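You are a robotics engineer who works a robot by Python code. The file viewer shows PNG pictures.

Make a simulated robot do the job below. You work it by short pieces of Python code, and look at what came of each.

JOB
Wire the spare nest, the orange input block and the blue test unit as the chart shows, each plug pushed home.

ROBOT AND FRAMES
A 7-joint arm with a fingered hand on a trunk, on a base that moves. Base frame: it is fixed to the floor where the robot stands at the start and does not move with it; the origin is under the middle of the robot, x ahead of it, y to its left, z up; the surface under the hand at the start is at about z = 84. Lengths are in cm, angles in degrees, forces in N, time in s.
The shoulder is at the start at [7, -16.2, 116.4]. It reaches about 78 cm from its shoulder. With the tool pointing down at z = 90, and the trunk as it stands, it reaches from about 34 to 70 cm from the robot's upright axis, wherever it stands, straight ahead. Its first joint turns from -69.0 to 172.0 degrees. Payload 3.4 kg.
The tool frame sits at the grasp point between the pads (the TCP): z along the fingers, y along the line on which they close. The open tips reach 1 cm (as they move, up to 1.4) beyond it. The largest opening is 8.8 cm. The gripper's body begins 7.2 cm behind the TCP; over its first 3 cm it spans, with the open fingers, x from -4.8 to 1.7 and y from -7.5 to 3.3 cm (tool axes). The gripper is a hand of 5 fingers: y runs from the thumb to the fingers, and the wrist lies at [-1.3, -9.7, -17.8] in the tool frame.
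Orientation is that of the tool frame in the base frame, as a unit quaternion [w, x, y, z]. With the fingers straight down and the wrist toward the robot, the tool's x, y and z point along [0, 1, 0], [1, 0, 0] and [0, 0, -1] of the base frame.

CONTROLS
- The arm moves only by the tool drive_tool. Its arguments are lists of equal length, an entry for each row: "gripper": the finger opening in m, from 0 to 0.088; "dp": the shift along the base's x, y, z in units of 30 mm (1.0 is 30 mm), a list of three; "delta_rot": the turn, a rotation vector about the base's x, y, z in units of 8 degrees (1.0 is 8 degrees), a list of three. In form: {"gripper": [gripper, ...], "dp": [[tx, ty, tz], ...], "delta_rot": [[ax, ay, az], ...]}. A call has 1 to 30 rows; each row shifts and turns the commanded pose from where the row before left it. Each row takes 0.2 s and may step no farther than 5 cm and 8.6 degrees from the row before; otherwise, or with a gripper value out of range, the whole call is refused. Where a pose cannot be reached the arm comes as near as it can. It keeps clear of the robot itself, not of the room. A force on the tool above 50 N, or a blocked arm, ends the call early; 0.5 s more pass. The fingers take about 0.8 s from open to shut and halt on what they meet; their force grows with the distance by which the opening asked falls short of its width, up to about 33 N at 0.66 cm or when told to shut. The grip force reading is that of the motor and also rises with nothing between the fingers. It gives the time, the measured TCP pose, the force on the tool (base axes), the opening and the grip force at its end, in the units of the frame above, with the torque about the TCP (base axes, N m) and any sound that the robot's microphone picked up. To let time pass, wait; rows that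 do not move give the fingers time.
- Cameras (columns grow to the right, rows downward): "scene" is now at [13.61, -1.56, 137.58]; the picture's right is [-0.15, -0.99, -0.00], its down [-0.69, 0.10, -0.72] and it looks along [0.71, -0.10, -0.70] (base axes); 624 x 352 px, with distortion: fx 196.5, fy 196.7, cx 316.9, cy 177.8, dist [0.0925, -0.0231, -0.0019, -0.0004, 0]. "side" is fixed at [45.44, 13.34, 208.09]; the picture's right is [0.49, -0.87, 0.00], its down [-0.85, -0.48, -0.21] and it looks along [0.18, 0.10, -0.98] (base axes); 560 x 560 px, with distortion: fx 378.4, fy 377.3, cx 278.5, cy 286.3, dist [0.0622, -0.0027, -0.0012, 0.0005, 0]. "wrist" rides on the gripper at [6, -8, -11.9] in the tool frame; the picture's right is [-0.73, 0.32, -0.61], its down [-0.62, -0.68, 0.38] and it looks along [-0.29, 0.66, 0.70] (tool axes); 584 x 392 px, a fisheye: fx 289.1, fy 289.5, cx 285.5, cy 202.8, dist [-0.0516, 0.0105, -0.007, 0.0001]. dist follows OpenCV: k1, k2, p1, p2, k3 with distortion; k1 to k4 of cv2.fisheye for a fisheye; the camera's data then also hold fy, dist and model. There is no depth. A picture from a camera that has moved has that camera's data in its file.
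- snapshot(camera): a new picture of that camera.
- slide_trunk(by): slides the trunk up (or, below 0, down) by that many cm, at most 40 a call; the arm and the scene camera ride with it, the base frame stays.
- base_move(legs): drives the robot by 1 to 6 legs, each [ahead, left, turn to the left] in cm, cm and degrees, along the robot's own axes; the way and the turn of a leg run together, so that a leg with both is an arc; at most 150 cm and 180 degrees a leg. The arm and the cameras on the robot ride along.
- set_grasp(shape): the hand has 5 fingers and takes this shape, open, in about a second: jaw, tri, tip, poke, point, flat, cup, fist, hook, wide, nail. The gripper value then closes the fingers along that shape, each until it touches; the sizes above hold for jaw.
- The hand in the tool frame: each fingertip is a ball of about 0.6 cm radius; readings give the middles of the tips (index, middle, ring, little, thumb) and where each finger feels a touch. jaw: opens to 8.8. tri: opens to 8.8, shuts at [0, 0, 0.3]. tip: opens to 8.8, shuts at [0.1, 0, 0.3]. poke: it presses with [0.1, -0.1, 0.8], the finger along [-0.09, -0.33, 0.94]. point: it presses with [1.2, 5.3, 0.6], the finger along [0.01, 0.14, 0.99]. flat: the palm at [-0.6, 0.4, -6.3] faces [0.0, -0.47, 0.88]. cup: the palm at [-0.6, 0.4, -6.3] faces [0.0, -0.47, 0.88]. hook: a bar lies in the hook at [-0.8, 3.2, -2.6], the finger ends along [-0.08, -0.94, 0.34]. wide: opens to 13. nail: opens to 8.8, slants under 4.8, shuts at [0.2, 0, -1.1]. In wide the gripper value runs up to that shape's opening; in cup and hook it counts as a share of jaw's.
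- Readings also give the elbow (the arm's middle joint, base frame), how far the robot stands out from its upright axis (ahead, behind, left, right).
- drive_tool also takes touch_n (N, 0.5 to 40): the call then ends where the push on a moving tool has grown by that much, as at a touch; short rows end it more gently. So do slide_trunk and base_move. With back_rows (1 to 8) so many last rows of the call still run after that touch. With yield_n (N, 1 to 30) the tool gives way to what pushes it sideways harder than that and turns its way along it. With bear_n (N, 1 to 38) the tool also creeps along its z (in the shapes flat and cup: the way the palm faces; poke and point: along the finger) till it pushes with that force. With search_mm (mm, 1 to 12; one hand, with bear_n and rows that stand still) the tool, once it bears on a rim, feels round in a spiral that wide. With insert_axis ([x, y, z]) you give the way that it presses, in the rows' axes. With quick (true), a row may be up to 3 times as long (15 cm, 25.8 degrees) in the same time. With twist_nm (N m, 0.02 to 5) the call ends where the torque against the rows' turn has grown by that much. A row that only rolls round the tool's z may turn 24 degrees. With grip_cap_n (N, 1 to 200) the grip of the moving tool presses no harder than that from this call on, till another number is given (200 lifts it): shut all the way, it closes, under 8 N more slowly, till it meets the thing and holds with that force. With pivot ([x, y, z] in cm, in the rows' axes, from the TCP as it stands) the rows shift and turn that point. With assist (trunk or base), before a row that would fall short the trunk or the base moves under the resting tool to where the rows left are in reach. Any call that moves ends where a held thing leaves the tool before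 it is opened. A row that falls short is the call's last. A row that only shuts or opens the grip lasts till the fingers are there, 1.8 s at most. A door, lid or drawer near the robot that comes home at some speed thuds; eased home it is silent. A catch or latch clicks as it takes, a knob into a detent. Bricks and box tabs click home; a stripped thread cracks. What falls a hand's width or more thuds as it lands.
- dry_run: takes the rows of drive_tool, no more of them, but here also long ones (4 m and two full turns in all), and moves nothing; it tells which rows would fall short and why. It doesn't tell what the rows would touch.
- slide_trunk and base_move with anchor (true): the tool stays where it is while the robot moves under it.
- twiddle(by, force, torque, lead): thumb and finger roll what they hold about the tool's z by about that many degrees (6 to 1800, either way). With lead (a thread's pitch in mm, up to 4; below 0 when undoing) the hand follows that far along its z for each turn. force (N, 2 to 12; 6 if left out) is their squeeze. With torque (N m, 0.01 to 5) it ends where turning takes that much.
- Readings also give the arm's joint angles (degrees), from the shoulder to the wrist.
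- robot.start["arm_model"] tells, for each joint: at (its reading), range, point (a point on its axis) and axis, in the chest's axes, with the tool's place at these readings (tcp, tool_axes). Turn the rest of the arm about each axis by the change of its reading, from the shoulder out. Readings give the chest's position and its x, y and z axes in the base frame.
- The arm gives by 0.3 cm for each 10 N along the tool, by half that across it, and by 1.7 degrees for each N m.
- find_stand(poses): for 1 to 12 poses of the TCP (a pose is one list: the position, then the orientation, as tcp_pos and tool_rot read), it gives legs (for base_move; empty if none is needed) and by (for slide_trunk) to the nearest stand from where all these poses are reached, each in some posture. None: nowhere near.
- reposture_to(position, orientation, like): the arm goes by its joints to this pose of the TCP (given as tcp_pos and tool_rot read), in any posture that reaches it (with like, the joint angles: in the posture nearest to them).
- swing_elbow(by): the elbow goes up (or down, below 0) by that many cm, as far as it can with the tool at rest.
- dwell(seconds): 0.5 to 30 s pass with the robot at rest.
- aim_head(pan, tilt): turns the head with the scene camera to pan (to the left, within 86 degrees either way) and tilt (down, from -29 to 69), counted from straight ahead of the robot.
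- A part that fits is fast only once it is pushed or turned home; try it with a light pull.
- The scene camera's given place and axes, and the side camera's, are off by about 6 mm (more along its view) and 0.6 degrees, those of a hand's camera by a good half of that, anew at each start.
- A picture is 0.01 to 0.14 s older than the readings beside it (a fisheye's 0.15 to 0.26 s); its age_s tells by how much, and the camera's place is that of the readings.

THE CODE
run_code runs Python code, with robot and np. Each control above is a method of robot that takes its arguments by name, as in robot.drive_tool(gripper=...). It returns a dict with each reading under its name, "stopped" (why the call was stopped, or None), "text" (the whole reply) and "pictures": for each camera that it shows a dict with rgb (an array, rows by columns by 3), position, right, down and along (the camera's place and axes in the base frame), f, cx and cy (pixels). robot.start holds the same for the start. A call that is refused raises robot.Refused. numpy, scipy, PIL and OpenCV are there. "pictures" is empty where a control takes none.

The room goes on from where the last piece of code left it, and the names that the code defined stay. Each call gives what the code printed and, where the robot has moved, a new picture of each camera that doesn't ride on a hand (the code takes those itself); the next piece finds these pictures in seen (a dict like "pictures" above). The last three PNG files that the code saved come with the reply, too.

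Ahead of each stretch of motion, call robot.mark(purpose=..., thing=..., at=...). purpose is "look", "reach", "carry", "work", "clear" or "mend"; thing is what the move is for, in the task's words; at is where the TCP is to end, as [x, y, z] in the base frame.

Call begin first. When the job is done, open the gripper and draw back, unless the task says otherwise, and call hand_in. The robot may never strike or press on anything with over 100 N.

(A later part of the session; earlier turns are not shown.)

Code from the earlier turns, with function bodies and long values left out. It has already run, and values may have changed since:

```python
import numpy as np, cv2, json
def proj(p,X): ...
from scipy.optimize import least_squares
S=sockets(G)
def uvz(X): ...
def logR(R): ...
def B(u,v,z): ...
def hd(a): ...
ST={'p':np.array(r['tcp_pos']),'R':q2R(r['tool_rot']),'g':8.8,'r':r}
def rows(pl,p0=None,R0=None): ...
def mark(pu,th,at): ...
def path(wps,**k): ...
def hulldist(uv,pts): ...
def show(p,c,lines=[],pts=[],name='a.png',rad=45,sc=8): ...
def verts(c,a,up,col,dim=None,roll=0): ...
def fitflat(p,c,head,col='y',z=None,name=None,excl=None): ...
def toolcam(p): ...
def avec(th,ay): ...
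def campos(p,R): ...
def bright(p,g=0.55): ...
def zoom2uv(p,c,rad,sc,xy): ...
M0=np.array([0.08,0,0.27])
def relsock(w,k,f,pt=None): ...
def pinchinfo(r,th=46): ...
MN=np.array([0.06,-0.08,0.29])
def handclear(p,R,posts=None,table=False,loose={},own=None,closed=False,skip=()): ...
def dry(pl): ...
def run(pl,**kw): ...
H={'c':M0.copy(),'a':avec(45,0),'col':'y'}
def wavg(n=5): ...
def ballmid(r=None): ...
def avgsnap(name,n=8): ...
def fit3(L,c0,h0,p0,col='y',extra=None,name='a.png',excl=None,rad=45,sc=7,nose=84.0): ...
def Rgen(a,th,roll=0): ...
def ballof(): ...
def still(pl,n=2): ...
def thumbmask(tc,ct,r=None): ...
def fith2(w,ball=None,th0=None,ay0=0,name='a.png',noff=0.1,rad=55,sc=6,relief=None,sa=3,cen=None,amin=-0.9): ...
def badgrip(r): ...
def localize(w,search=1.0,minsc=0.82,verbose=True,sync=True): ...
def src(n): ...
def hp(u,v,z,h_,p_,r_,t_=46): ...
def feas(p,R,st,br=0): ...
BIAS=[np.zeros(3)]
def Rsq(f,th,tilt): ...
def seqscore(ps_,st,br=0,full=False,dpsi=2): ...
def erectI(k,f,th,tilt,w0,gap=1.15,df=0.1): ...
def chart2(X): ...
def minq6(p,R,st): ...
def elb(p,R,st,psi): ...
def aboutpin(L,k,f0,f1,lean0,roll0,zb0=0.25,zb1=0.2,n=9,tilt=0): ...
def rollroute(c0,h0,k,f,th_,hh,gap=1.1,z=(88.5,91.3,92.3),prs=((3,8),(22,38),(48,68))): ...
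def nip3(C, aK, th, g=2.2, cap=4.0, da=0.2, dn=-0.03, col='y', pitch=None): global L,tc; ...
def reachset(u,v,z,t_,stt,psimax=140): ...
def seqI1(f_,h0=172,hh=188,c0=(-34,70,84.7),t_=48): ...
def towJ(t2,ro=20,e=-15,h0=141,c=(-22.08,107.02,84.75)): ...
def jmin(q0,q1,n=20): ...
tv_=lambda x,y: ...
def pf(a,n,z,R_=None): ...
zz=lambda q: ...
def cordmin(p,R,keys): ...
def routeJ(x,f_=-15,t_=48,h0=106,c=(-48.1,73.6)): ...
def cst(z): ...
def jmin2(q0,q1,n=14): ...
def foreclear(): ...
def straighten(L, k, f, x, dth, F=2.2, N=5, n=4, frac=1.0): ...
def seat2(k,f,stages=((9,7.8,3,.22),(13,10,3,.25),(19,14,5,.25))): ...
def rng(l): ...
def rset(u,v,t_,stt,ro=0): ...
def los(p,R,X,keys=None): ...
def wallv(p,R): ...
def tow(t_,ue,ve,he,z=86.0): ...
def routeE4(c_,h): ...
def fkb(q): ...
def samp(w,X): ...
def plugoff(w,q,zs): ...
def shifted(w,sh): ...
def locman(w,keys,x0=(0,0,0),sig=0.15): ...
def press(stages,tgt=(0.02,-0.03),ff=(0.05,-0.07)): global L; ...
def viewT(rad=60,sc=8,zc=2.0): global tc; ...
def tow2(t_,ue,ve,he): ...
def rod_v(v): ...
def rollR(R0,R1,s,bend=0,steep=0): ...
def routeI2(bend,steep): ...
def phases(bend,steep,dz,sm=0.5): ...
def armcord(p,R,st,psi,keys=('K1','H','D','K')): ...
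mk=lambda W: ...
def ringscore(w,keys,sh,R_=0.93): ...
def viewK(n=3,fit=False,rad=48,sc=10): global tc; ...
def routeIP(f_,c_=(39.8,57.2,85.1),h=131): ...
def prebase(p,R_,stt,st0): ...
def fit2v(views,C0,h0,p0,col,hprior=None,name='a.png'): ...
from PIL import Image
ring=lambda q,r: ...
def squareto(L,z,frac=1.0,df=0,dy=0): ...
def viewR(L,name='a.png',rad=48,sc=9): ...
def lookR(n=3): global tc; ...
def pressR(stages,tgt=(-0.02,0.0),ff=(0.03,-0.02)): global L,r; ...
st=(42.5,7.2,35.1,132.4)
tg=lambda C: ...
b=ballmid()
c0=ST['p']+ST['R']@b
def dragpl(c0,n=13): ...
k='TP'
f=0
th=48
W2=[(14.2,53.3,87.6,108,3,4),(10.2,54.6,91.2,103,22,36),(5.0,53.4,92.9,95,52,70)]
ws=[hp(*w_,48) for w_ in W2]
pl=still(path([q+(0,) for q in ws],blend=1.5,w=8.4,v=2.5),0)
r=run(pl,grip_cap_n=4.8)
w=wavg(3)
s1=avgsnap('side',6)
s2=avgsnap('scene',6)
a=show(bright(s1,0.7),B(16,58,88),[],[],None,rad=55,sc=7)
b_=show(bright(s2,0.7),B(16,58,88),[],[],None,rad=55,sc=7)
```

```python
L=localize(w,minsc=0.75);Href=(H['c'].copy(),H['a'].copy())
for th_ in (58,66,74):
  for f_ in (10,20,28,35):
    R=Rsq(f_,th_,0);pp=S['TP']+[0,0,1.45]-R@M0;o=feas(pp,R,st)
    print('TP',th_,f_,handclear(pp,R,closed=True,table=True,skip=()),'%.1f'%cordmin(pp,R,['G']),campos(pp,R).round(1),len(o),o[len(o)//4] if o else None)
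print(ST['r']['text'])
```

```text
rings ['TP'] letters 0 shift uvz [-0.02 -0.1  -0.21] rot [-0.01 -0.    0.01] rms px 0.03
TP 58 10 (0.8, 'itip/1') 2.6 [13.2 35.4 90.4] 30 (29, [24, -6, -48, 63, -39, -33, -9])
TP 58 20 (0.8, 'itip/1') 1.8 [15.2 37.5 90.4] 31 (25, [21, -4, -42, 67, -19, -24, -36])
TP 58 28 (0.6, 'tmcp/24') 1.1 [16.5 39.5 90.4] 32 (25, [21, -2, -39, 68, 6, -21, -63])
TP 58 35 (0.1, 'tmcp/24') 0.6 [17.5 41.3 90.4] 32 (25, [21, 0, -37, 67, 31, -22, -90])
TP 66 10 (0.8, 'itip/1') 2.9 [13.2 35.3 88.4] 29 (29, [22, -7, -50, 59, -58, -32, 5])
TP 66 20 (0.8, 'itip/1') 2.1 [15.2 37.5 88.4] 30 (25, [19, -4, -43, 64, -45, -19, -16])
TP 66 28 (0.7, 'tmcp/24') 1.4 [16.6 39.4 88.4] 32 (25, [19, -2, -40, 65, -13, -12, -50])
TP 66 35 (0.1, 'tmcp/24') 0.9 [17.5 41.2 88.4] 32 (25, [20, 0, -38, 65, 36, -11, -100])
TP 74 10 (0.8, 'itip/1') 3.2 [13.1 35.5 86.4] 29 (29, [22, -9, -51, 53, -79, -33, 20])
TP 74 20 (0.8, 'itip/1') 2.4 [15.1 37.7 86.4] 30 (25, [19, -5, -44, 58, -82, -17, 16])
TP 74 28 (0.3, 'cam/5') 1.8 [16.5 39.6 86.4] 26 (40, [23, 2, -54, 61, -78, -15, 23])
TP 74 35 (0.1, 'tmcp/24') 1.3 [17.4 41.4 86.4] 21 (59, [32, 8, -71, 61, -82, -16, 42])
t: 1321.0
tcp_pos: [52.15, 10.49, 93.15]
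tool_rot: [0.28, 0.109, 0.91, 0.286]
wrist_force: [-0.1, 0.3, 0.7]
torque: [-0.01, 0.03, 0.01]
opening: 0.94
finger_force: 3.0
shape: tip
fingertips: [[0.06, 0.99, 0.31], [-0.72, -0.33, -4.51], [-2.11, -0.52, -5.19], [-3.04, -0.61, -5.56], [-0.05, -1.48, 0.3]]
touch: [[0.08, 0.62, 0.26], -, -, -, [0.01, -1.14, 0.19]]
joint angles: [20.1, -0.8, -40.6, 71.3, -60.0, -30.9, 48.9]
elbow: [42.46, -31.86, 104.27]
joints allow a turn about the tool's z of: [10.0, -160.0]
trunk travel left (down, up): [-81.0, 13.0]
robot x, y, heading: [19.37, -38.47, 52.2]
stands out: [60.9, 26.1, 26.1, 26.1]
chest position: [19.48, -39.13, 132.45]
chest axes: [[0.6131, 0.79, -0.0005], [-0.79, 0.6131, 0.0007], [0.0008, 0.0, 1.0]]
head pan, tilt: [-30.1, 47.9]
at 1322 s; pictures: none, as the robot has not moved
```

```python
f=15;th=63
Rh=Rsq(f,64,3);ph=S[k]+[0,0,1.05]-Rh@ballof()+hd(f)*0.1
R0=ST['R'];Rm=rod_v(logR(Rh@R0.T)*0.62)@R0;pm=B(2.5,50.2,89.6)-Rm@ballof()
pl=still(path([(pm,Rm,0),(ph+[0,0,0.35],Rh,0),(ph,Rh,0)],blend=1.0,w=7,v=1.5),1)
for p_,R_,_ in pl: print(uvz(p_).round(1),uvz(p_+R_@ballof()).round(1),handclear(p_,R_,closed=True,table=True),round(float(cordmin(p_,R_,['G'])),1))
if dry(pl):
    r=run(pl,grip_cap_n=5.2);pinchinfo(r,th);print(badgrip(r))
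    w=wavg(4);L=localize(w,minsc=0.75);tc=toolcam(L);x=fith2(L,noff=0.0,name='c.png')
    print('ball',relsock(L,k,f,ballof()),'pinch',relsock(L,k,f,ballmid()),'axis',uvz(L['Rt']@H['a']))
    Image.fromarray(w['rgb']).resize((1168,784),Image.LANCZOS).save('b.png')
    s1=avgsnap('side',6);s2=avgsnap('scene',6)
    a=show(bright(s1,0.7),B(14,56,88),[],[],None,rad=55,sc=7);b_=show(bright(s2,0.7),B(14,56,88),[],[],None,rad=55,sc=7)
    Image.fromarray(np.hstack([a,b_])).save('a.png')
```

```text
[ 4.8 52.5 92.8] [ 3.4 51.9 90.4] (1.5, 'tmcp/24') 0.7
[ 4.3 52.  92.7] [ 3.2 51.4 90.2] (1.4, 'tmcp/24') 0.6
[ 3.8 51.4 92.6] [ 2.9 50.9 89.9] (1.4, 'tmcp/24') 0.7
[ 3.3 50.8 92.5] [ 2.7 50.5 89.7] (1.4, 'tmcp/24') 0.9
[ 2.9 50.1 92.3] [ 2.5 50.  89.5] (1.6, 'tmcp/24') 1.2
[ 2.5 49.2 92. ] [ 2.3 49.3 89.2] (1.9, 'tmcp/24') 1.6
[ 2.1 48.3 91.8] [ 2.1 48.5 88.9] (2.3, 'tmcp/24') 2.3
[ 1.9 47.8 91.2] [ 2.  48.1 88.4] (2.5, 'tmcp/24') 2.5
[ 1.9 47.8 91.2] [ 2.  48.1 88.4] (2.5, 'tmcp/24') 2.5
t 1324.0 uvz [ 2.15 47.74 91.38] err [-0.01 -0.26  0.14] [-0.4   0.11  0.15] F [-0.4, -0.9, -0.4] open 0.95 3.6 q [ 30.   2. -64.  68. -41. -36.   6.] stop None
   | touch: [[0.15, 0.6, 0.22], -, -, -, [0.0, -1.12, 0.0]]
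   | joints allow a turn about the tool's z of: [30.0, -100.0]
   index centre f 0.10 y 0.87 a 0.07 contact-centre f -0.17 y -0.27 a -0.03
   thumb centre f 0.00 y -1.32 a -0.04 contact-centre f -0.20 y 0.20 a -0.15
False
no rings
in hand c [ 0.42 -0.23  0.43] theta 69.3 ay -1.0 W 1.74 cost 143.8 along 0.36
ball [-0.09  0.05  1.17] pinch [ 0.18 -0.04  3.78] axis [-0.   -0.1  -0.99]
at 1324 s; pictures: scene, side, c.png, b.png, a.png
```

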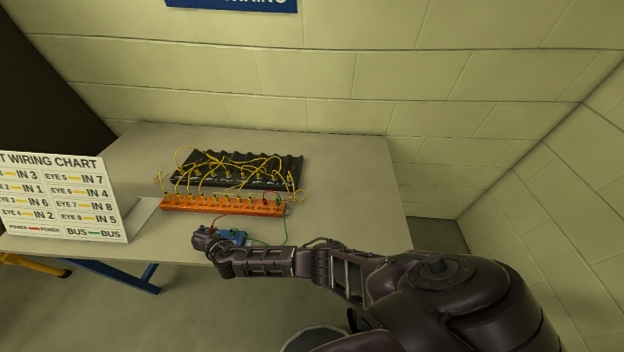

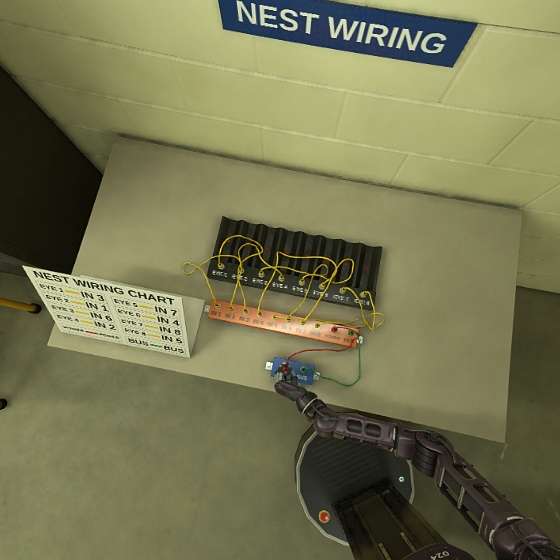

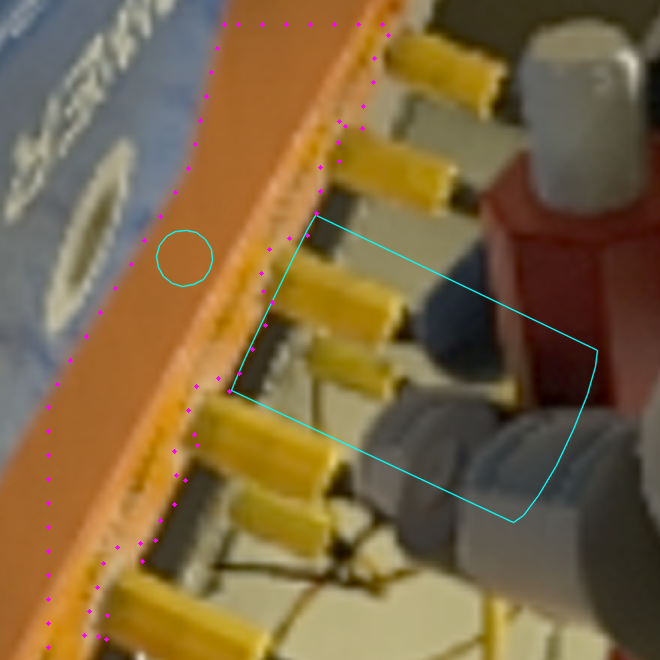

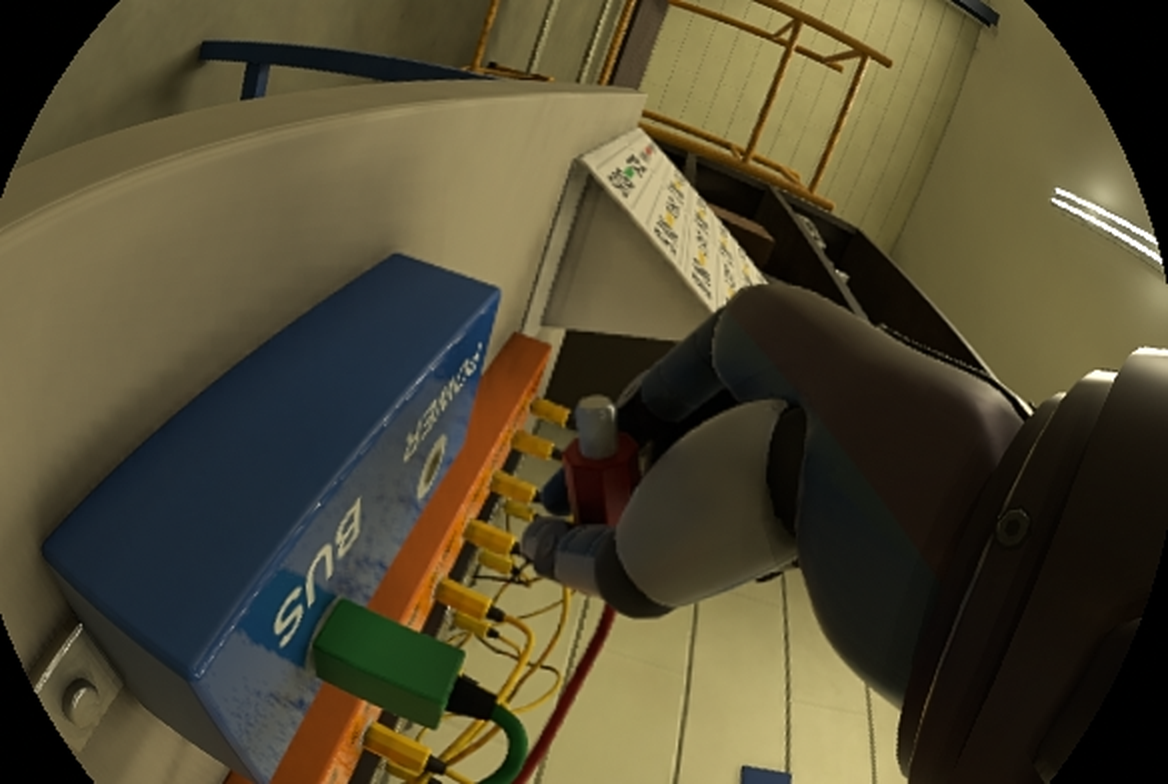

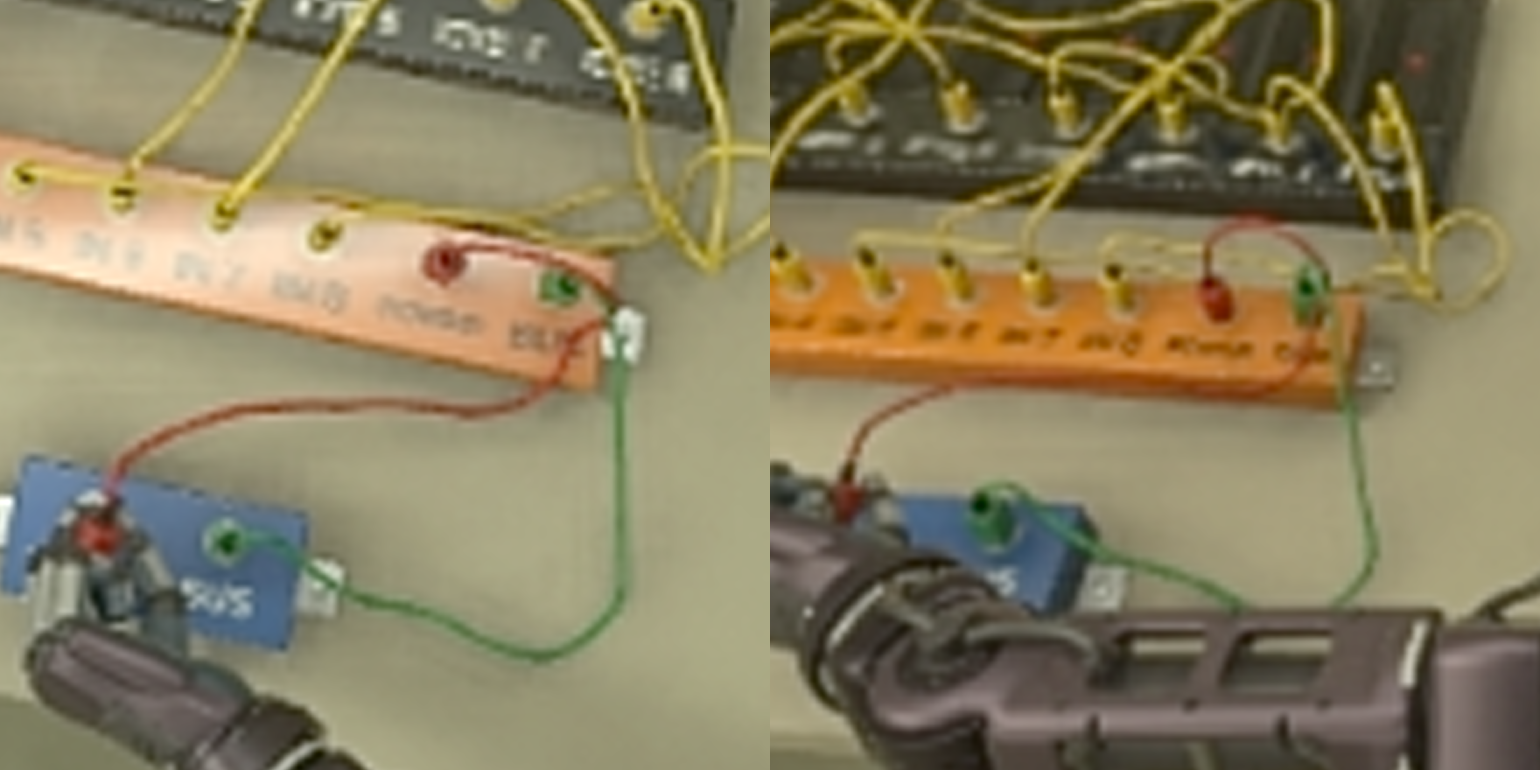

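```python
tc=toolcam(w)
im=show(bright(tc,0.5),np.array([0.3,0,-0.6]),[],[],'b.png',rad=60,sc=8)
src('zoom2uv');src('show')
a=show(bright(s1,0.7),B(2,47,92),[],[],None,rad=22,sc=16);b_=show(bright(s2,0.7),B(2,47,92),[],[],None,rad=22,sc=16)
Image.fromarray(np.hstack([a,b_])).save('a.png');print(ST['r']['fingertips'])
```

```text
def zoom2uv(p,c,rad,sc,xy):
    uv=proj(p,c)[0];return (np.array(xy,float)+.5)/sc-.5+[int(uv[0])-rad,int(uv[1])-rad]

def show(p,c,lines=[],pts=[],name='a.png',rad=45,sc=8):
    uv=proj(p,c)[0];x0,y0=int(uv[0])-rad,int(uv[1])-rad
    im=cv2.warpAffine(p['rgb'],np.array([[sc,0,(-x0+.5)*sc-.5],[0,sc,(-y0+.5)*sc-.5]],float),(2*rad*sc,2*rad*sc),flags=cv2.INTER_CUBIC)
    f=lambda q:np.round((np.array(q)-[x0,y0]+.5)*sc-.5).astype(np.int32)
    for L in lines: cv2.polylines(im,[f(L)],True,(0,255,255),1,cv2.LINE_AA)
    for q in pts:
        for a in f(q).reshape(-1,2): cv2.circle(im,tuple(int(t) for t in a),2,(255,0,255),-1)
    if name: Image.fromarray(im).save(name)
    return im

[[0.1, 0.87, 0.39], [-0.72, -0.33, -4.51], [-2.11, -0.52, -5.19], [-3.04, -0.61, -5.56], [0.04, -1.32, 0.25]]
at 1324 s; pictures: b.png, a.png
```

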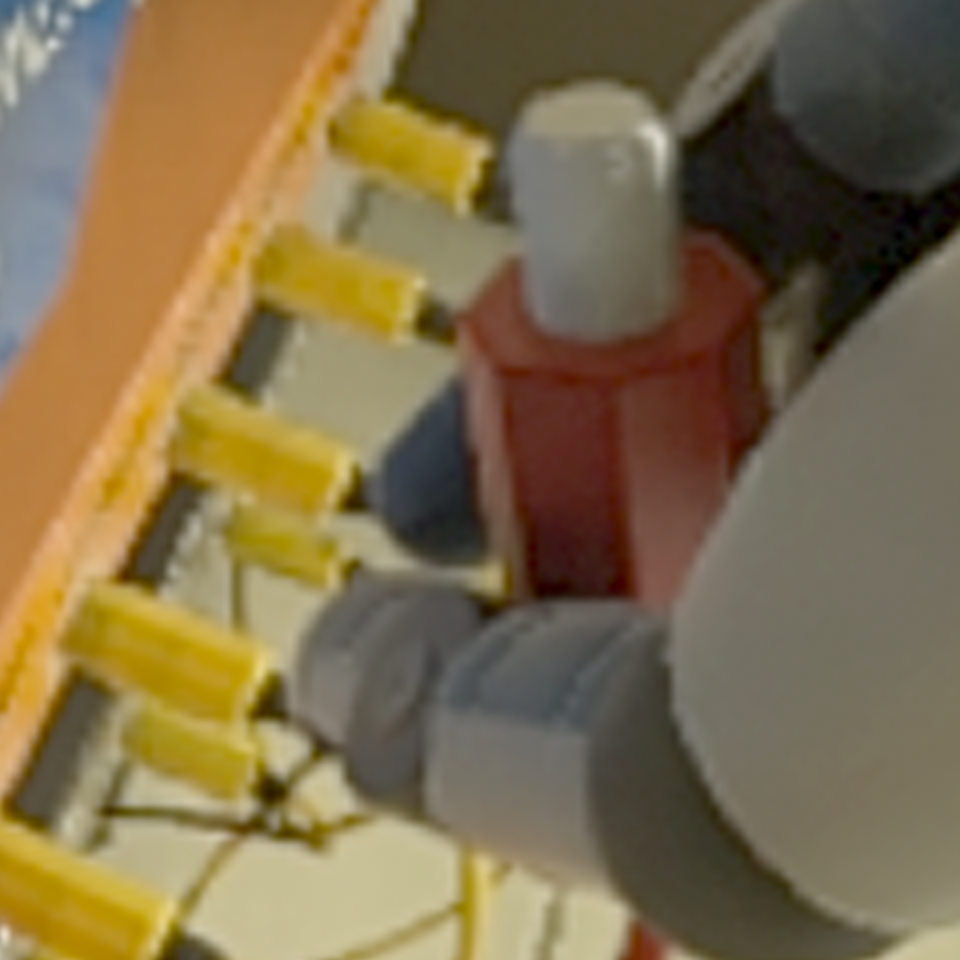

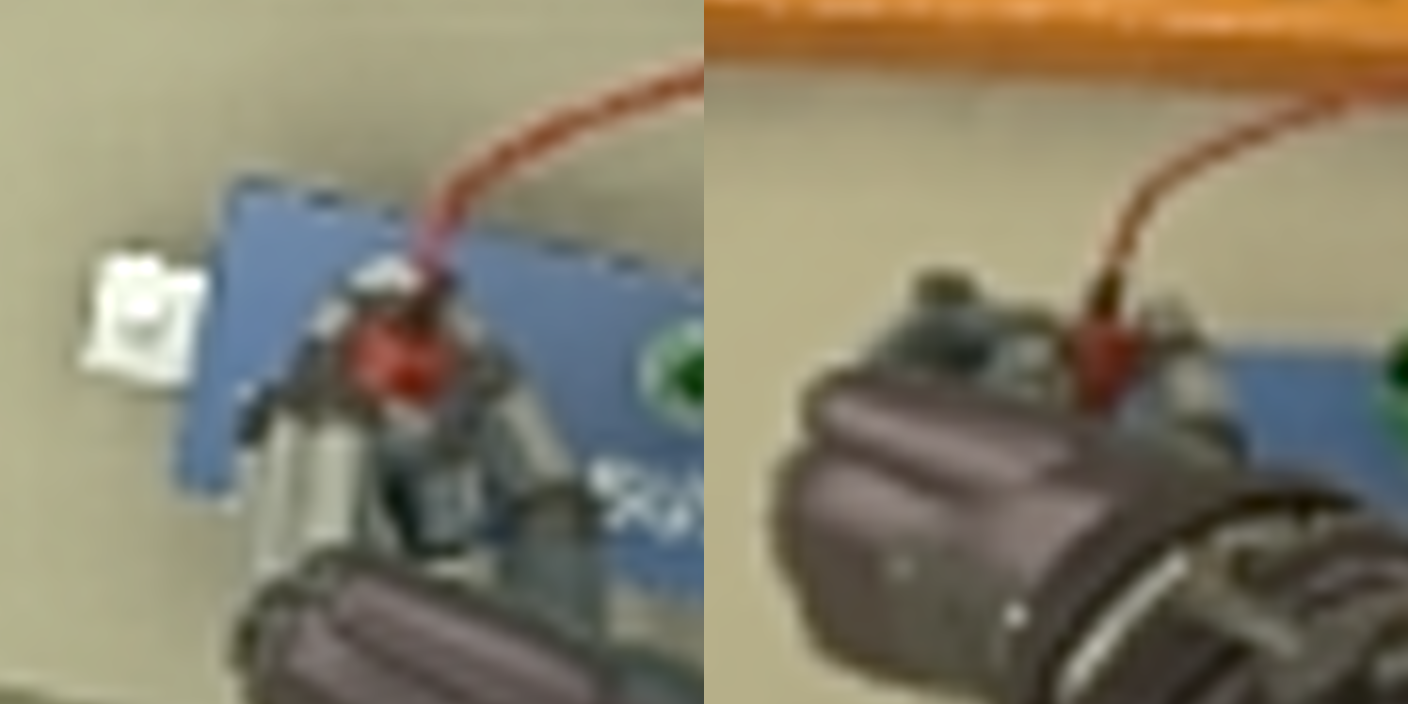

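```python
zz=lambda x_,y_:zoom2uv(tc,np.array([0.3,0,-0.6]),60,8,(x_,y_))
obs_face=[zz(*q) for q in [(462,322),(505,368),(615,378),(722,345),(762,290),(715,235),(517,258)]]
pin_end=zz(590,112)
def mk(x):
    a=avec(x[3],x[4]);e1=np.cross(a,[0,1.,0]);e1/=np.linalg.norm(e1);e2=np.cross(a,e1);t=np.radians(x[5]+45*np.arange(8))
    fc=x[:3]+a*1.35;return a,fc+0.89*(np.cos(t)[:,None]*e1+np.sin(t)[:,None]*e2),fc+a*1.3
def res(x):
    a,V,pe=mk(x);U=proj(tc,V);o=[]
    for q in obs_face: d=U-q;o+=list(d[np.argmin(np.hypot(*d.T))])
    return np.r_[o,(proj(tc,pe)[0]-pin_end)*1.5,(x[1]+0.22)/0.15]
best=min((least_squares(res,[0.2,-0.2,-0.6,t0,0,r0]) for t0 in (120,145) for r0 in (0,22)),key=lambda s:s.cost);xx=best.x;print(xx,best.cost)
a_,V,pe=mk(xx);show(bright(tc,0.5),np.array([0.3,0,-0.6]),[proj(tc,V),hulldist(proj(tc,verts(xx[:3],a_,np.cross(a_,[0,1.,0]),'r',[2.7,1.76,0])),np.zeros((1,2)))[1]],[proj(tc,pe)],'b.png',rad=60,sc=8)
print('axis world',uvz(w['Rt']@a_),'centre',uvz(w['t']+w['Rt']@xx[:3]),'pin end',uvz(w['t']+w['Rt']@pe))
d=xx[:3]-ballmid();print('along',d@a_,'off',d@np.cross(a_,[0,1.,0]))
```

```text
[ -0.18   0.02  -1.56 125.51  16.39  64.89] 3.941555898819517
axis world [-0.07 -0.9  -0.44] centre [ 2.29 46.65 92.22] pin end [ 2.1  44.28 91.06]
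along 0.923950245589772 off -1.6095090878767497
at 1324 s; pictures: b.png
```

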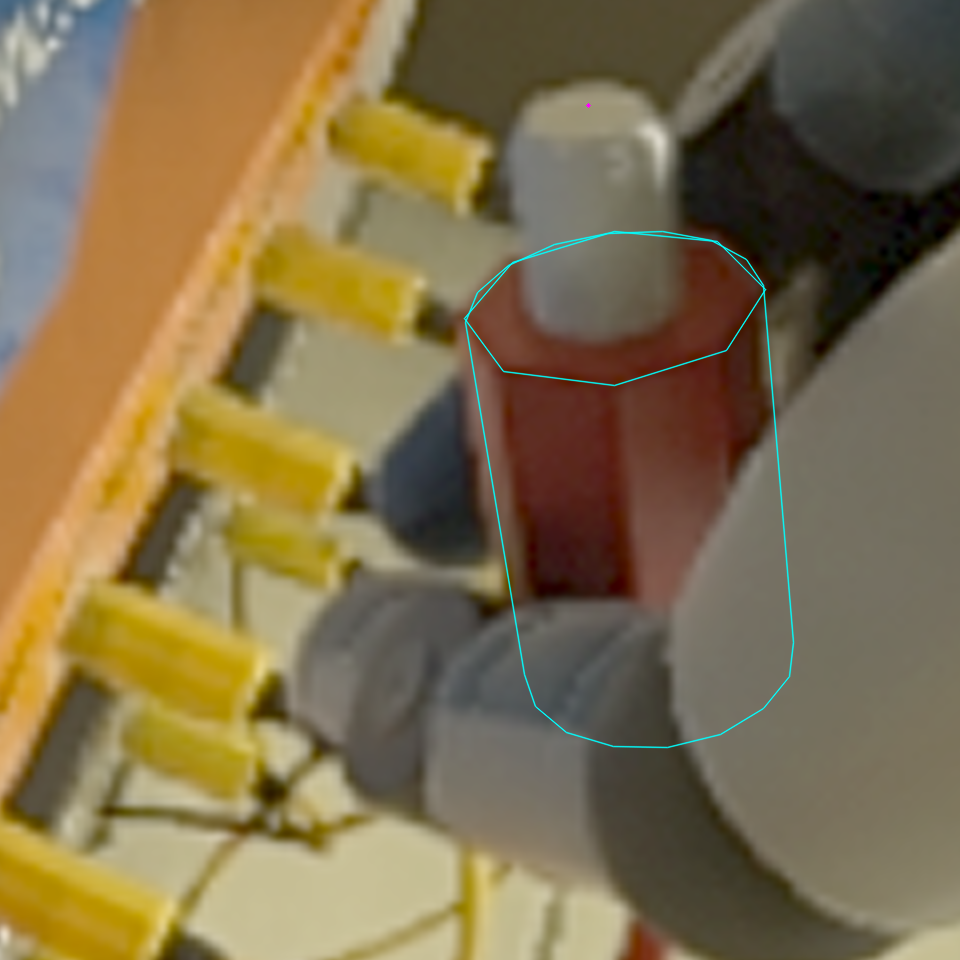

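```python
q=robot.snapshot(camera='wrist');print(q['text'][:900])
w=wavg(3);tc=toolcam(w)
ft=np.array(q['fingertips']) if 'fingertips' in q else np.array(ST['r']['fingertips'])
show(bright(tc,0.5),np.array([0.3,0,-0.6]),[proj(tc,V)],[proj(tc,ft)],'b.png',rad=60,sc=8)
```

```text
taken
at 1324 s; pictures: b.png
```

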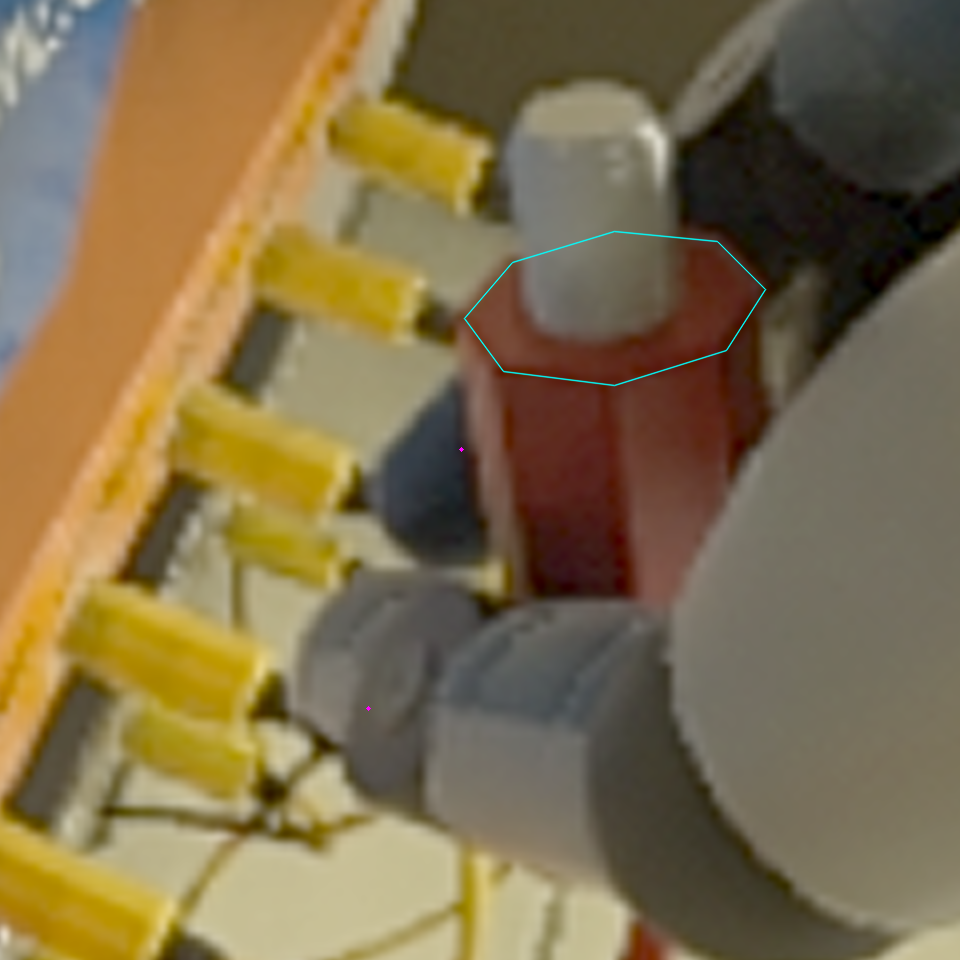

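```python
ST['p'],ST['R']=w['t'].copy(),w['Rt'].copy()
gp=lambda u,v,z,h_,t_:(B(u,v,z)-Rgen(hd(h_),t_)@M0,Rgen(hd(h_),t_))
ws=[gp(3.2,51.8,92.6,175,135),gp(8.5,54.0,91.6,146,113),gp(14,53.0,87.6,119,93),gp(14.6,52.7,85.2,114,86)]
pl=still(path([q+(0,) for q in ws],blend=1.5,w=8,v=2.5),0)
for p_,R_,_ in pl: print(uvz(p_).round(1),uvz(p_+R_@pe).round(1),handclear(p_,R_,closed=True,table=True),round(float(cordmin(p_,R_,['G'])),1))
print(dry(pl))
# second try
for f_,h_ in ((25,115),(30,120)):
    Rk=Rgen(hd(112),48);pk=B(13.5,52.8,84.85)-Rk@M0
    W2=[(12.5,53.3,87.8,113,3,4),(9.0,55,91.8,h_,22,36),(3.8,53.6,93.6,h_,52,70),(1.7,49.8,93.2,h_,78,87)]
    Rh=Rsq(f_,50,0);seq=[(pk,Rk)]+[hp(*w_,48) for w_ in W2]+[(S['TP']+[0,0,3.8]-Rh@M0,Rh),(S['TP']+[0,0,1.5]-Rh@M0,Rh)]
    p2=path([q+(0,) for q in seq[1:]],blend=1.5,w=8.4,v=2.5,p0=pk,R0=Rk)
    print(f_,[handclear(p_,R_,closed=True)[0] for p_,R_,_ in p2],[round(float(cordmin(p_,R_,['G'])),1) for p_,R_,_ in p2])
    print(seqscore(seq,st,full=True))
    print(robot.dry_run(**rows([(p_,R_,0) for p_,R_,_ in pl[::2]]+[(p_,R_,0) for p_,R_ in seq]))['text'][:200])
```

```text
[ 2.1 48.4 91.6] [ 2.1 44.8 91.4] (2.4, 'tmcp/24') 2.3
[ 2.4 49.4 92. ] [ 2.1 45.8 92.1] (2.6, 'tmcp/24') 2.2
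[ 2.8 50.5 92.4] [ 2.1 46.9 92.9] (3.0, 'tmcp/24') 2.5
[ 3.2 51.5 92.7] [ 2.2 48.  93.5] (3.4, 'tip/24') 3.0
[ 4.1 52.1 92.7] [ 2.8 48.8 93.7] (3.2, 'tip/24') 2.9
[ 5.3 52.6 92.5] [ 3.6 49.6 93.8] (3.0, 'tip/24') 2.6
[ 6.4 53.1 92.3] [ 4.5 50.4 93.9] (3.1, 'tip/24') 2.3
[ 7.5 53.5 92.1] [ 5.4 51.2 93.9] (3.4, 'tip/24') 2.4
[ 8.6 53.9 91.7] [ 6.4 51.9 93.8] (3.7, 'tip/24') 2.5
[ 9.9 53.7 90.9] [ 7.5 52.1 93.2] (3.7, 'tip/24') 2.2
[11.1 53.5 90. ] [ 8.8 52.3 92.5] (2.9, 'ttip/1') 2.1
[12.4 53.3 89.1] [10.1 52.5 91.8] (2.6, 'ttip/1') 2.2
[13.6 53.1 88.1] [11.4 52.6 91. ] (3.0, 'ttip/1') 2.2
[14.4 52.9 86.5] [12.4 52.7 89.6] (1.5, 'itip/5') 1.8
[14.7 52.7 85.5] [12.8 52.8 88.6] (0.5, 'itip/5') 1.4
True
25 [0.8, 1.8, 2.4, 3.0, 3.7, 4.6, 4.5, 4.2, 3.9, 3.6, 3.4, 3.4, 3.2, 3.0, 3.1, 3.1, 2.6, 1.5, 0.8] [2.6, 2.9, 3.2, 3.2, 3.2, 3.3, 3.2, 2.8, 2.5, 2.4, 2.4, 2.5, 2.5, 2.4, 2.5, 2.6, 2.1, 1.4, 1.2]
(28.872256320949038, [(90, [46, 30, -92, 73, -15, -21, 142]), (90, [49, 31, -92, 79, -10, -27, 134]), (90, [50, 26, -95, 79, -35, -42, 122]), (90, [52, 19, -96, 72, -49, -35, 92]), (95, [59, 15, -101, 75, -21, -29, 46]), (95, [58, 11, -102, 74, -7, -34, 24]), (95, [56, 9, -103, 69, -12, -31, 28])])
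every row is in reach
fingertips at the last pose, as now bent (base frame): [[46.2, 12.3, 88.8], [44.4, 9.5, 92.5], [44.8, 9.6, 94.0], [45.1, 9.7, 95.0], [47.1, 11.1, 89.0]]
30 [0.8, 1.8, 2.4, 2.9, 3.7, 4.5, 4.8, 4.4, 4.2, 3.9, 3.7, 3.7, 3.4, 3.2, 3.2, 3.1, 2.4, 1.3, 0.6] [2.6, 2.9, 3.2, 3.3, 3.5, 3.6, 3.6, 3.3, 3.0, 2.8, 2.7, 2.8, 2.6, 2.5, 2.6, 2.6, 2.0, 1.1, 0.8]
(28.86225632094904, [(90, [46, 30, -92, 73, -15, -21, 142]), (90, [49, 31, -92, 79, -10, -27, 134]), (90, [50, 27, -94, 78, -39, -35, 124]), (90, [52, 20, -95, 71, -57, -29, 98]), (100, [62, 15, -105, 74, -26, -24, 53]), (100, [61, 12, -106, 74, -9, -29, 28]), (100, [58, 10, -107, 69, -14, -26, 32])])
every row is in reach
fingertips at the last pose, as now bent (base frame): [[46.1, 12.2, 88.8], [44.6, 9.3, 92.5], [45.0, 9.4, 94.0], [45.3, 9.6, 95.0], [47.2, 11.2, 89.0]]
at 1324 s; pictures: scene, side
```

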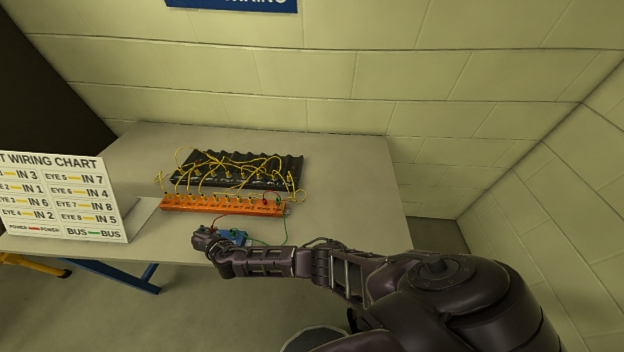

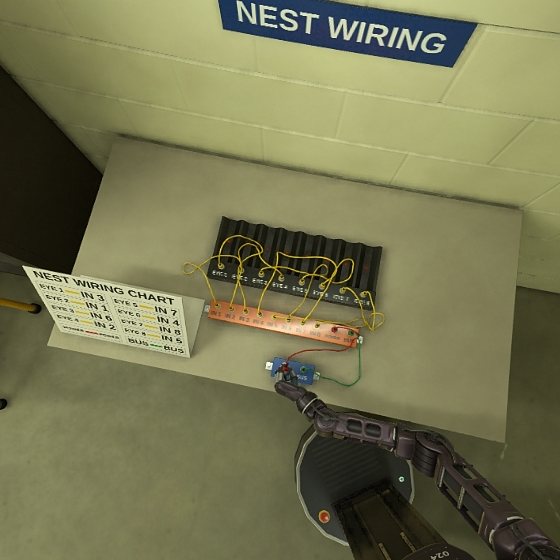

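```python
ws=[gp(3.2,51.8,92.6,175,138),gp(8.0,54.2,91.2,140,120),gp(13.2,53.7,87.8,108,106),gp(14.3,53.4,85.05,102,102)]
pl=still(path([q+(0,) for q in ws],blend=1.5,w=8,v=2.2),1)
print([handclear(p_,R_,closed=True,table=True)[0] for p_,R_,_ in pl],[round(float(cordmin(p_,R_,['G'])),1) for p_,R_,_ in pl])
if dry(pl):
    mark('mend','set the slipped red plug down to grip it afresh',pl[-1][0])
    r=run(pl,grip_cap_n=4);print(r['fingertips'])
    w=wavg(3);tc=toolcam(w)
    Image.fromarray(w['rgb']).resize((1168,784),Image.LANCZOS).save('b.png')
    s1=avgsnap('side',6);s2=avgsnap('scene',6)
    a=show(bright(s1,0.7),B(14,56,88),[],[],None,rad=55,sc=7);b_=show(bright(s2,0.7),B(14,56,88),[],[],None,rad=55,sc=7)
    Image.fromarray(np.hstack([a,b_])).save('a.png')
```

```text
[2.4, 2.6, 3.1, 3.3, 3.0, 2.8, 2.8, 3.1, 3.1, 2.9, 2.8, 2.6, 2.4, 1.4, 0.3, 0.3] [2.3, 2.3, 2.6, 2.9, 2.6, 2.3, 2.1, 2.0, 1.8, 1.4, 1.3, 1.3, 1.3, 1.0, 0.8, 0.8]
t 1328.0 uvz [14.64 53.33 85.14] err [ 0.02 -0.32 -0.19] [-0.2  -0.14 -0.17] F [-0.1, 0.3, -0.2] open 0.47 3.0 q [ 35.  -2. -49.  58. -14. -79.  66.] stop None
   | touch: [[0.18, 0.93, -1.56], [-0.41, 0.14, -2.53], -, -, [-0.18, -0.82, -1.06]]
   | joints allow a turn about the tool's z of: [10.0, -110.0]
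[[0.09, 0.59, 0.31], [-0.72, -0.33, -4.51], [-2.14, -0.49, -5.07], [-3.04, -0.61, -5.56], [0.01, -0.7, 0.21]]
at 1328 s; pictures: scene, side, b.png, a.png
```

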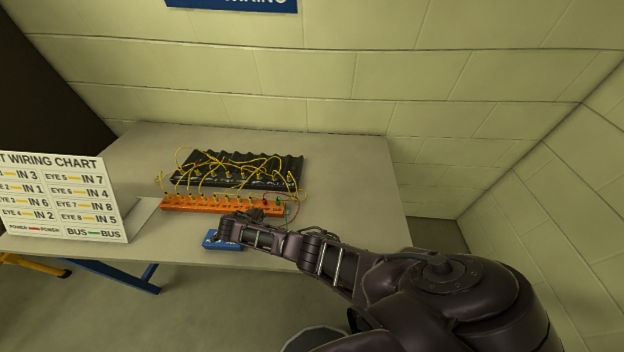

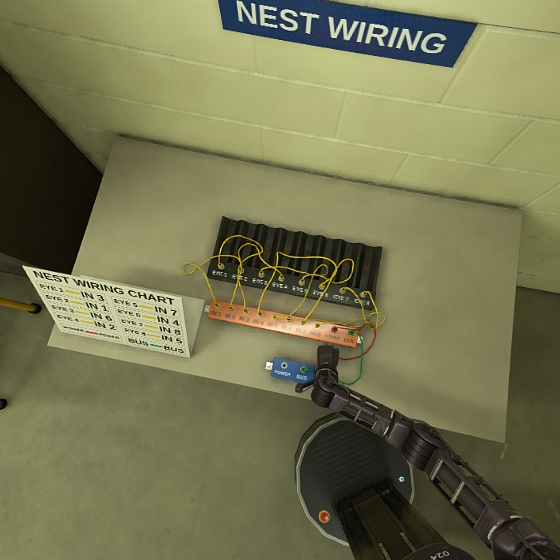

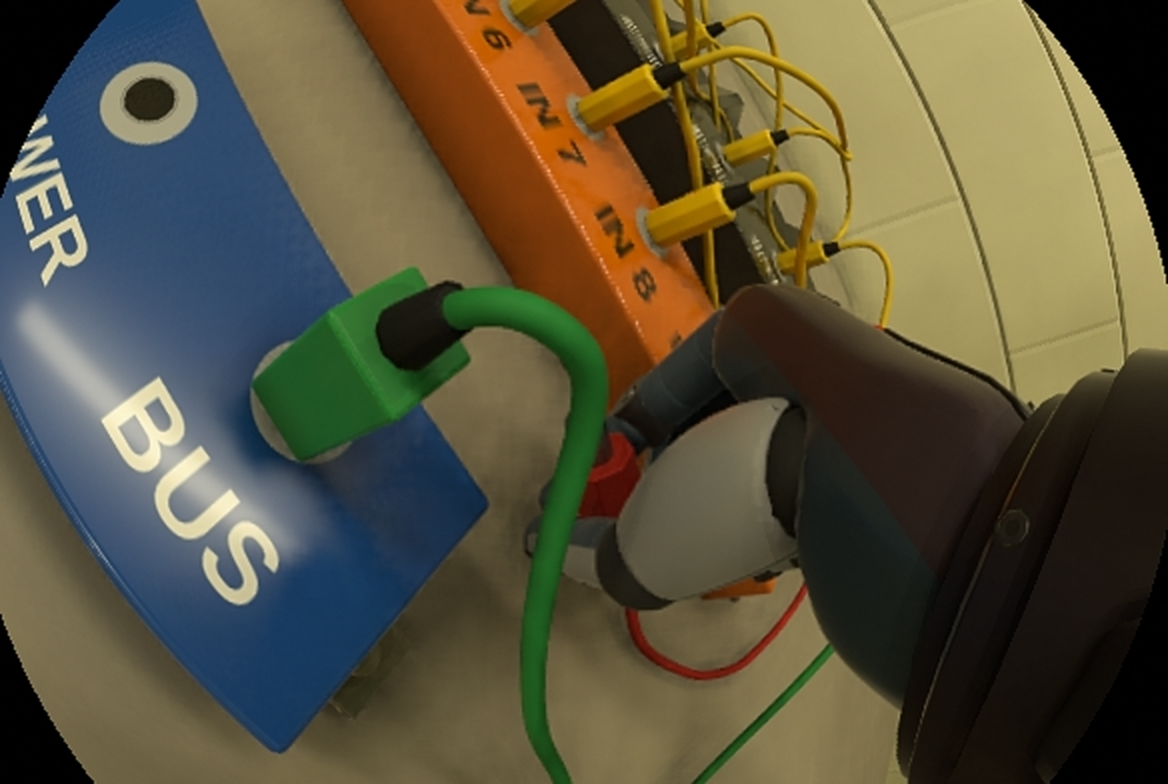

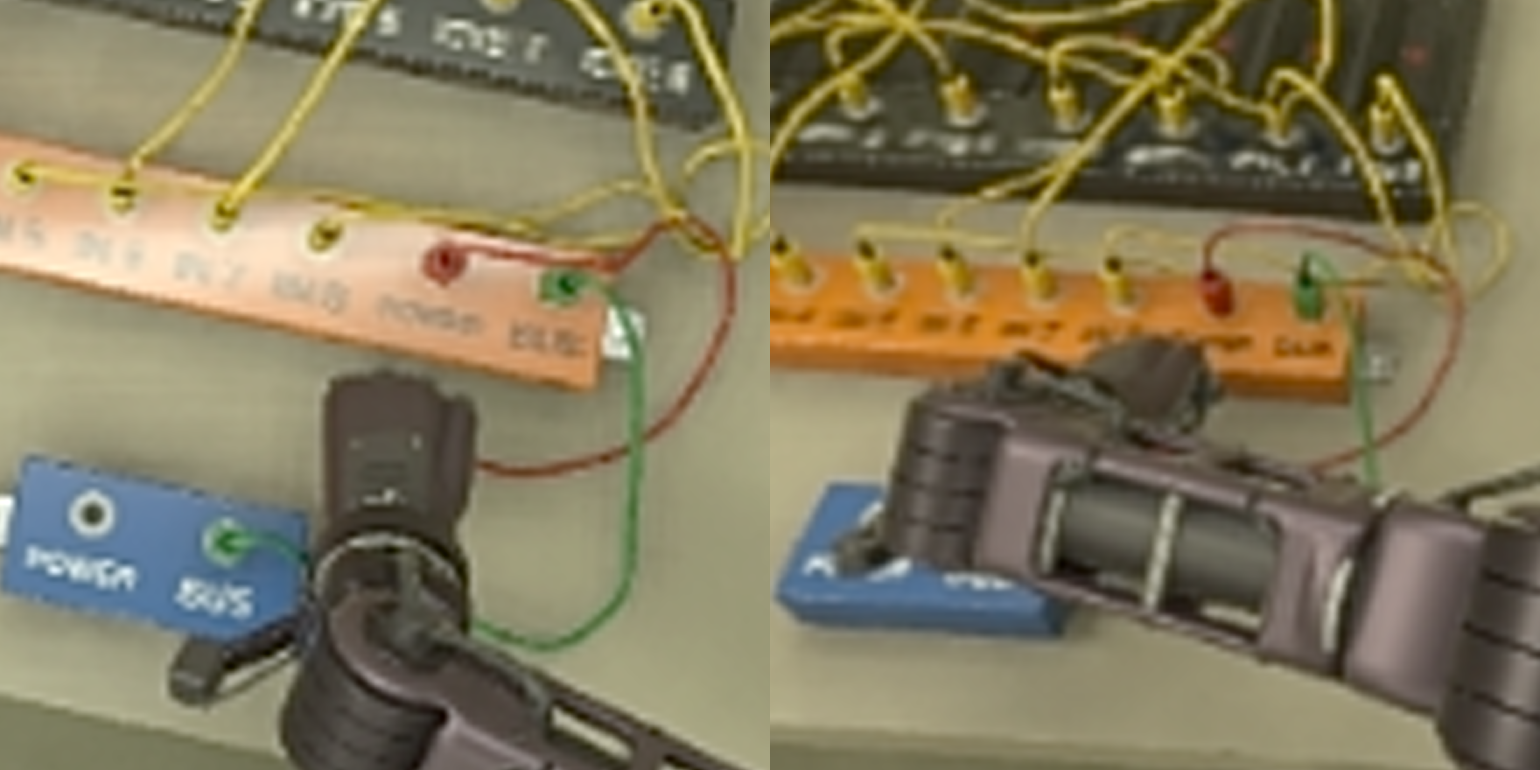

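```python
R0=ST['R'];p0=ST['p']
r=run([(p0,R0,1.6),(p0,R0,2.7),(p0,R0,2.7),(p0+[0,0,0.1],R0,2.7)],grip_cap_n=4)
w=wavg(2);tc=toolcam(w);show(bright(tc,0.6),np.array([0.3,0,0.3]),[],[],'c.png',rad=90,sc=4)
s1=avgsnap('side',4);show(bright(s1,0.7),B(14,56,88),[],[],'a.png',rad=55,sc=7);print(r['fingertips'])
```

```text
t 1331.1 uvz [14.64 53.39 85.23] err [ 0.08 -0.31 -0.2 ] [-0.25  0.03 -0.08] F [0.1, 1.1, 0.4] open 2.94 0.1 q [ 35.  -1. -49.  59. -14. -80.  66.] stop None
   | joints allow a turn about the tool's z of: [10.0, -110.0]
[[0.05, 2.06, 0.24], [-0.65, -0.39, -4.0], [-2.05, -0.58, -4.72], [-3.2, -0.64, -5.14], [-0.01, -2.02, 0.26]]
at 1331 s; pictures: scene, side, c.png, a.png
```

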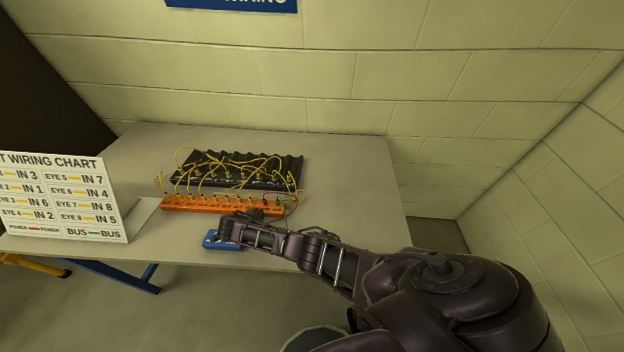

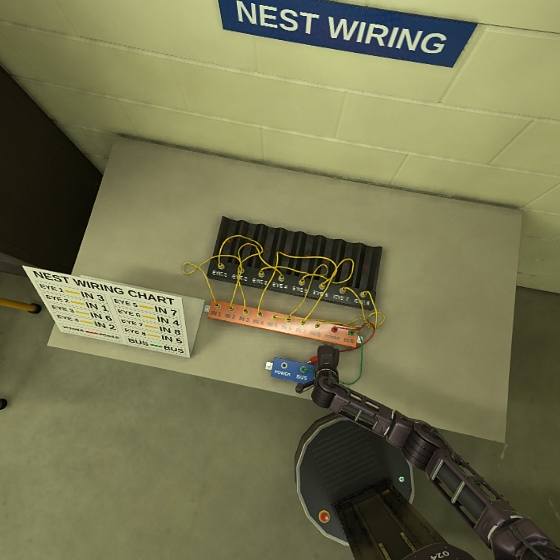

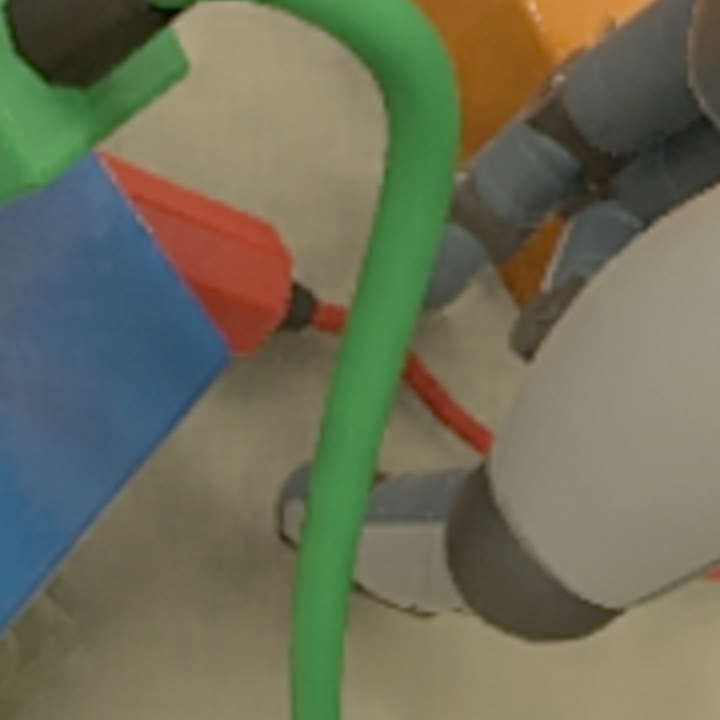

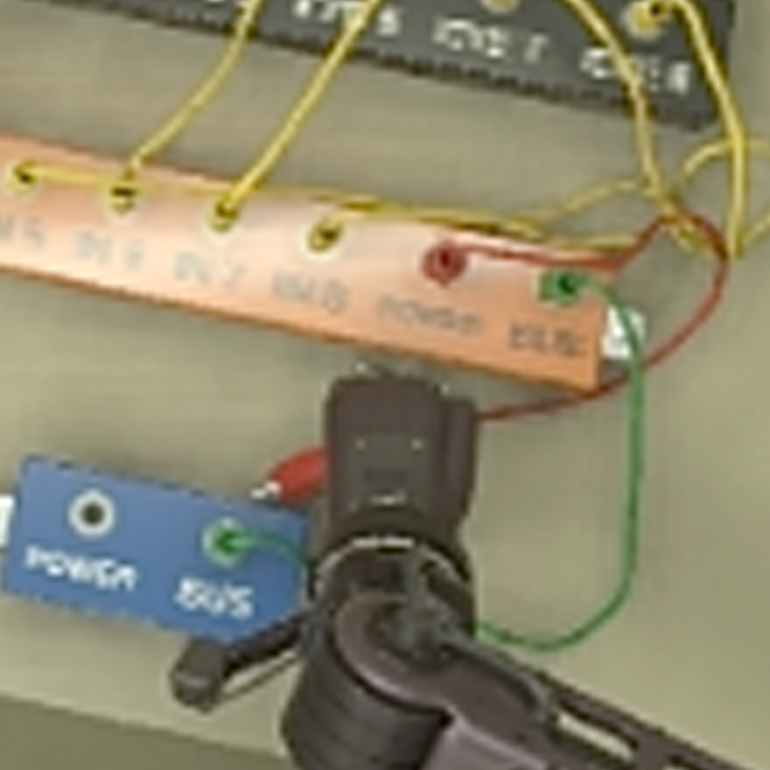

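```python
C,hR,e=fitflat(s1,B(10.9,51.9,84.82),130,'r');print(uvz(C),hR,e)
C=B(11.0,52.0,84.85);hR=130;th=48
Rp=Rgen(hd(hR),th);pp=C-hd(hR)*0.25-Rp@MN;print(handclear(pp,Rp),cordmin(pp,Rp,['G']))
R0=ST['R'];Rm=rod_v(logR(Rp@R0.T)*0.45)@R0
pl=still(path([(B(13.6,53.3,87.4),Rm,2.7),(pp+[0,0,2.0]-hd(hR)*0.7,Rp,2.7)],blend=1,w=8.4,v=3),1)
print([handclear(p_,R_,table=True) for p_,R_,_ in pl],[round(float(cordmin(p_,R_,['G'])),1) for p_,R_,_ in pl])
if dry(pl):
    mark('mend','grip the other red plug afresh',pp);r=run(pl)
    BIAS[0]=np.zeros(3);w=wavg(3);L=localize(w,minsc=0.75);tc=toolcam(L)
    Image.fromarray(w['rgb']).resize((1168,784),Image.LANCZOS).save('b.png')
    C3,a3,x3=fit3(L,C,hR,0,col='r',name='a.png',excl=lambda ct:thumbmask(tc,ct))
```

```text
[11.18 51.81 84.82] 129.00166964577855 0.29387187161026584
(0.3, 'lpip/0') 1.8862519575499075
[(0.6, 'itip/5'), (1.1, 'itip/5'), (1.5, 'idip/0'), (1.8, 'idip/0'), (1.9, 'idip/0'), (1.9, 'lpip/0'), (1.1, 'lpip/0'), (0.5, 'lpip/0'), (0.2, 'lpip/0'), (0.2, 'lpip/0')] [1.0, 1.4, 2.1, 2.7, 2.8, 2.8, 2.9, 3.0, 2.8, 2.8]
t 1333.4 uvz [12.17 52.84 87.1 ] err [ 0.11 -0.3   0.07] [-0.23 -0.37 -0.22] F [-2.2, -2.7, 2.6] open 2.95 0.1 q [ 30.  19. -44.  63.  67. -30.  14.] stop None
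   | touch: [-, -, -, [-4.26, 1.68, -4.04], -]
   | joints allow a turn about the tool's z of: [0.0, 0.0]
no rings
centre [11.29 51.73 84.92] head 126.3 pitch -1.9 W 1.74 cost 3.3
at 1333 s; pictures: scene, side, b.png, a.png
```

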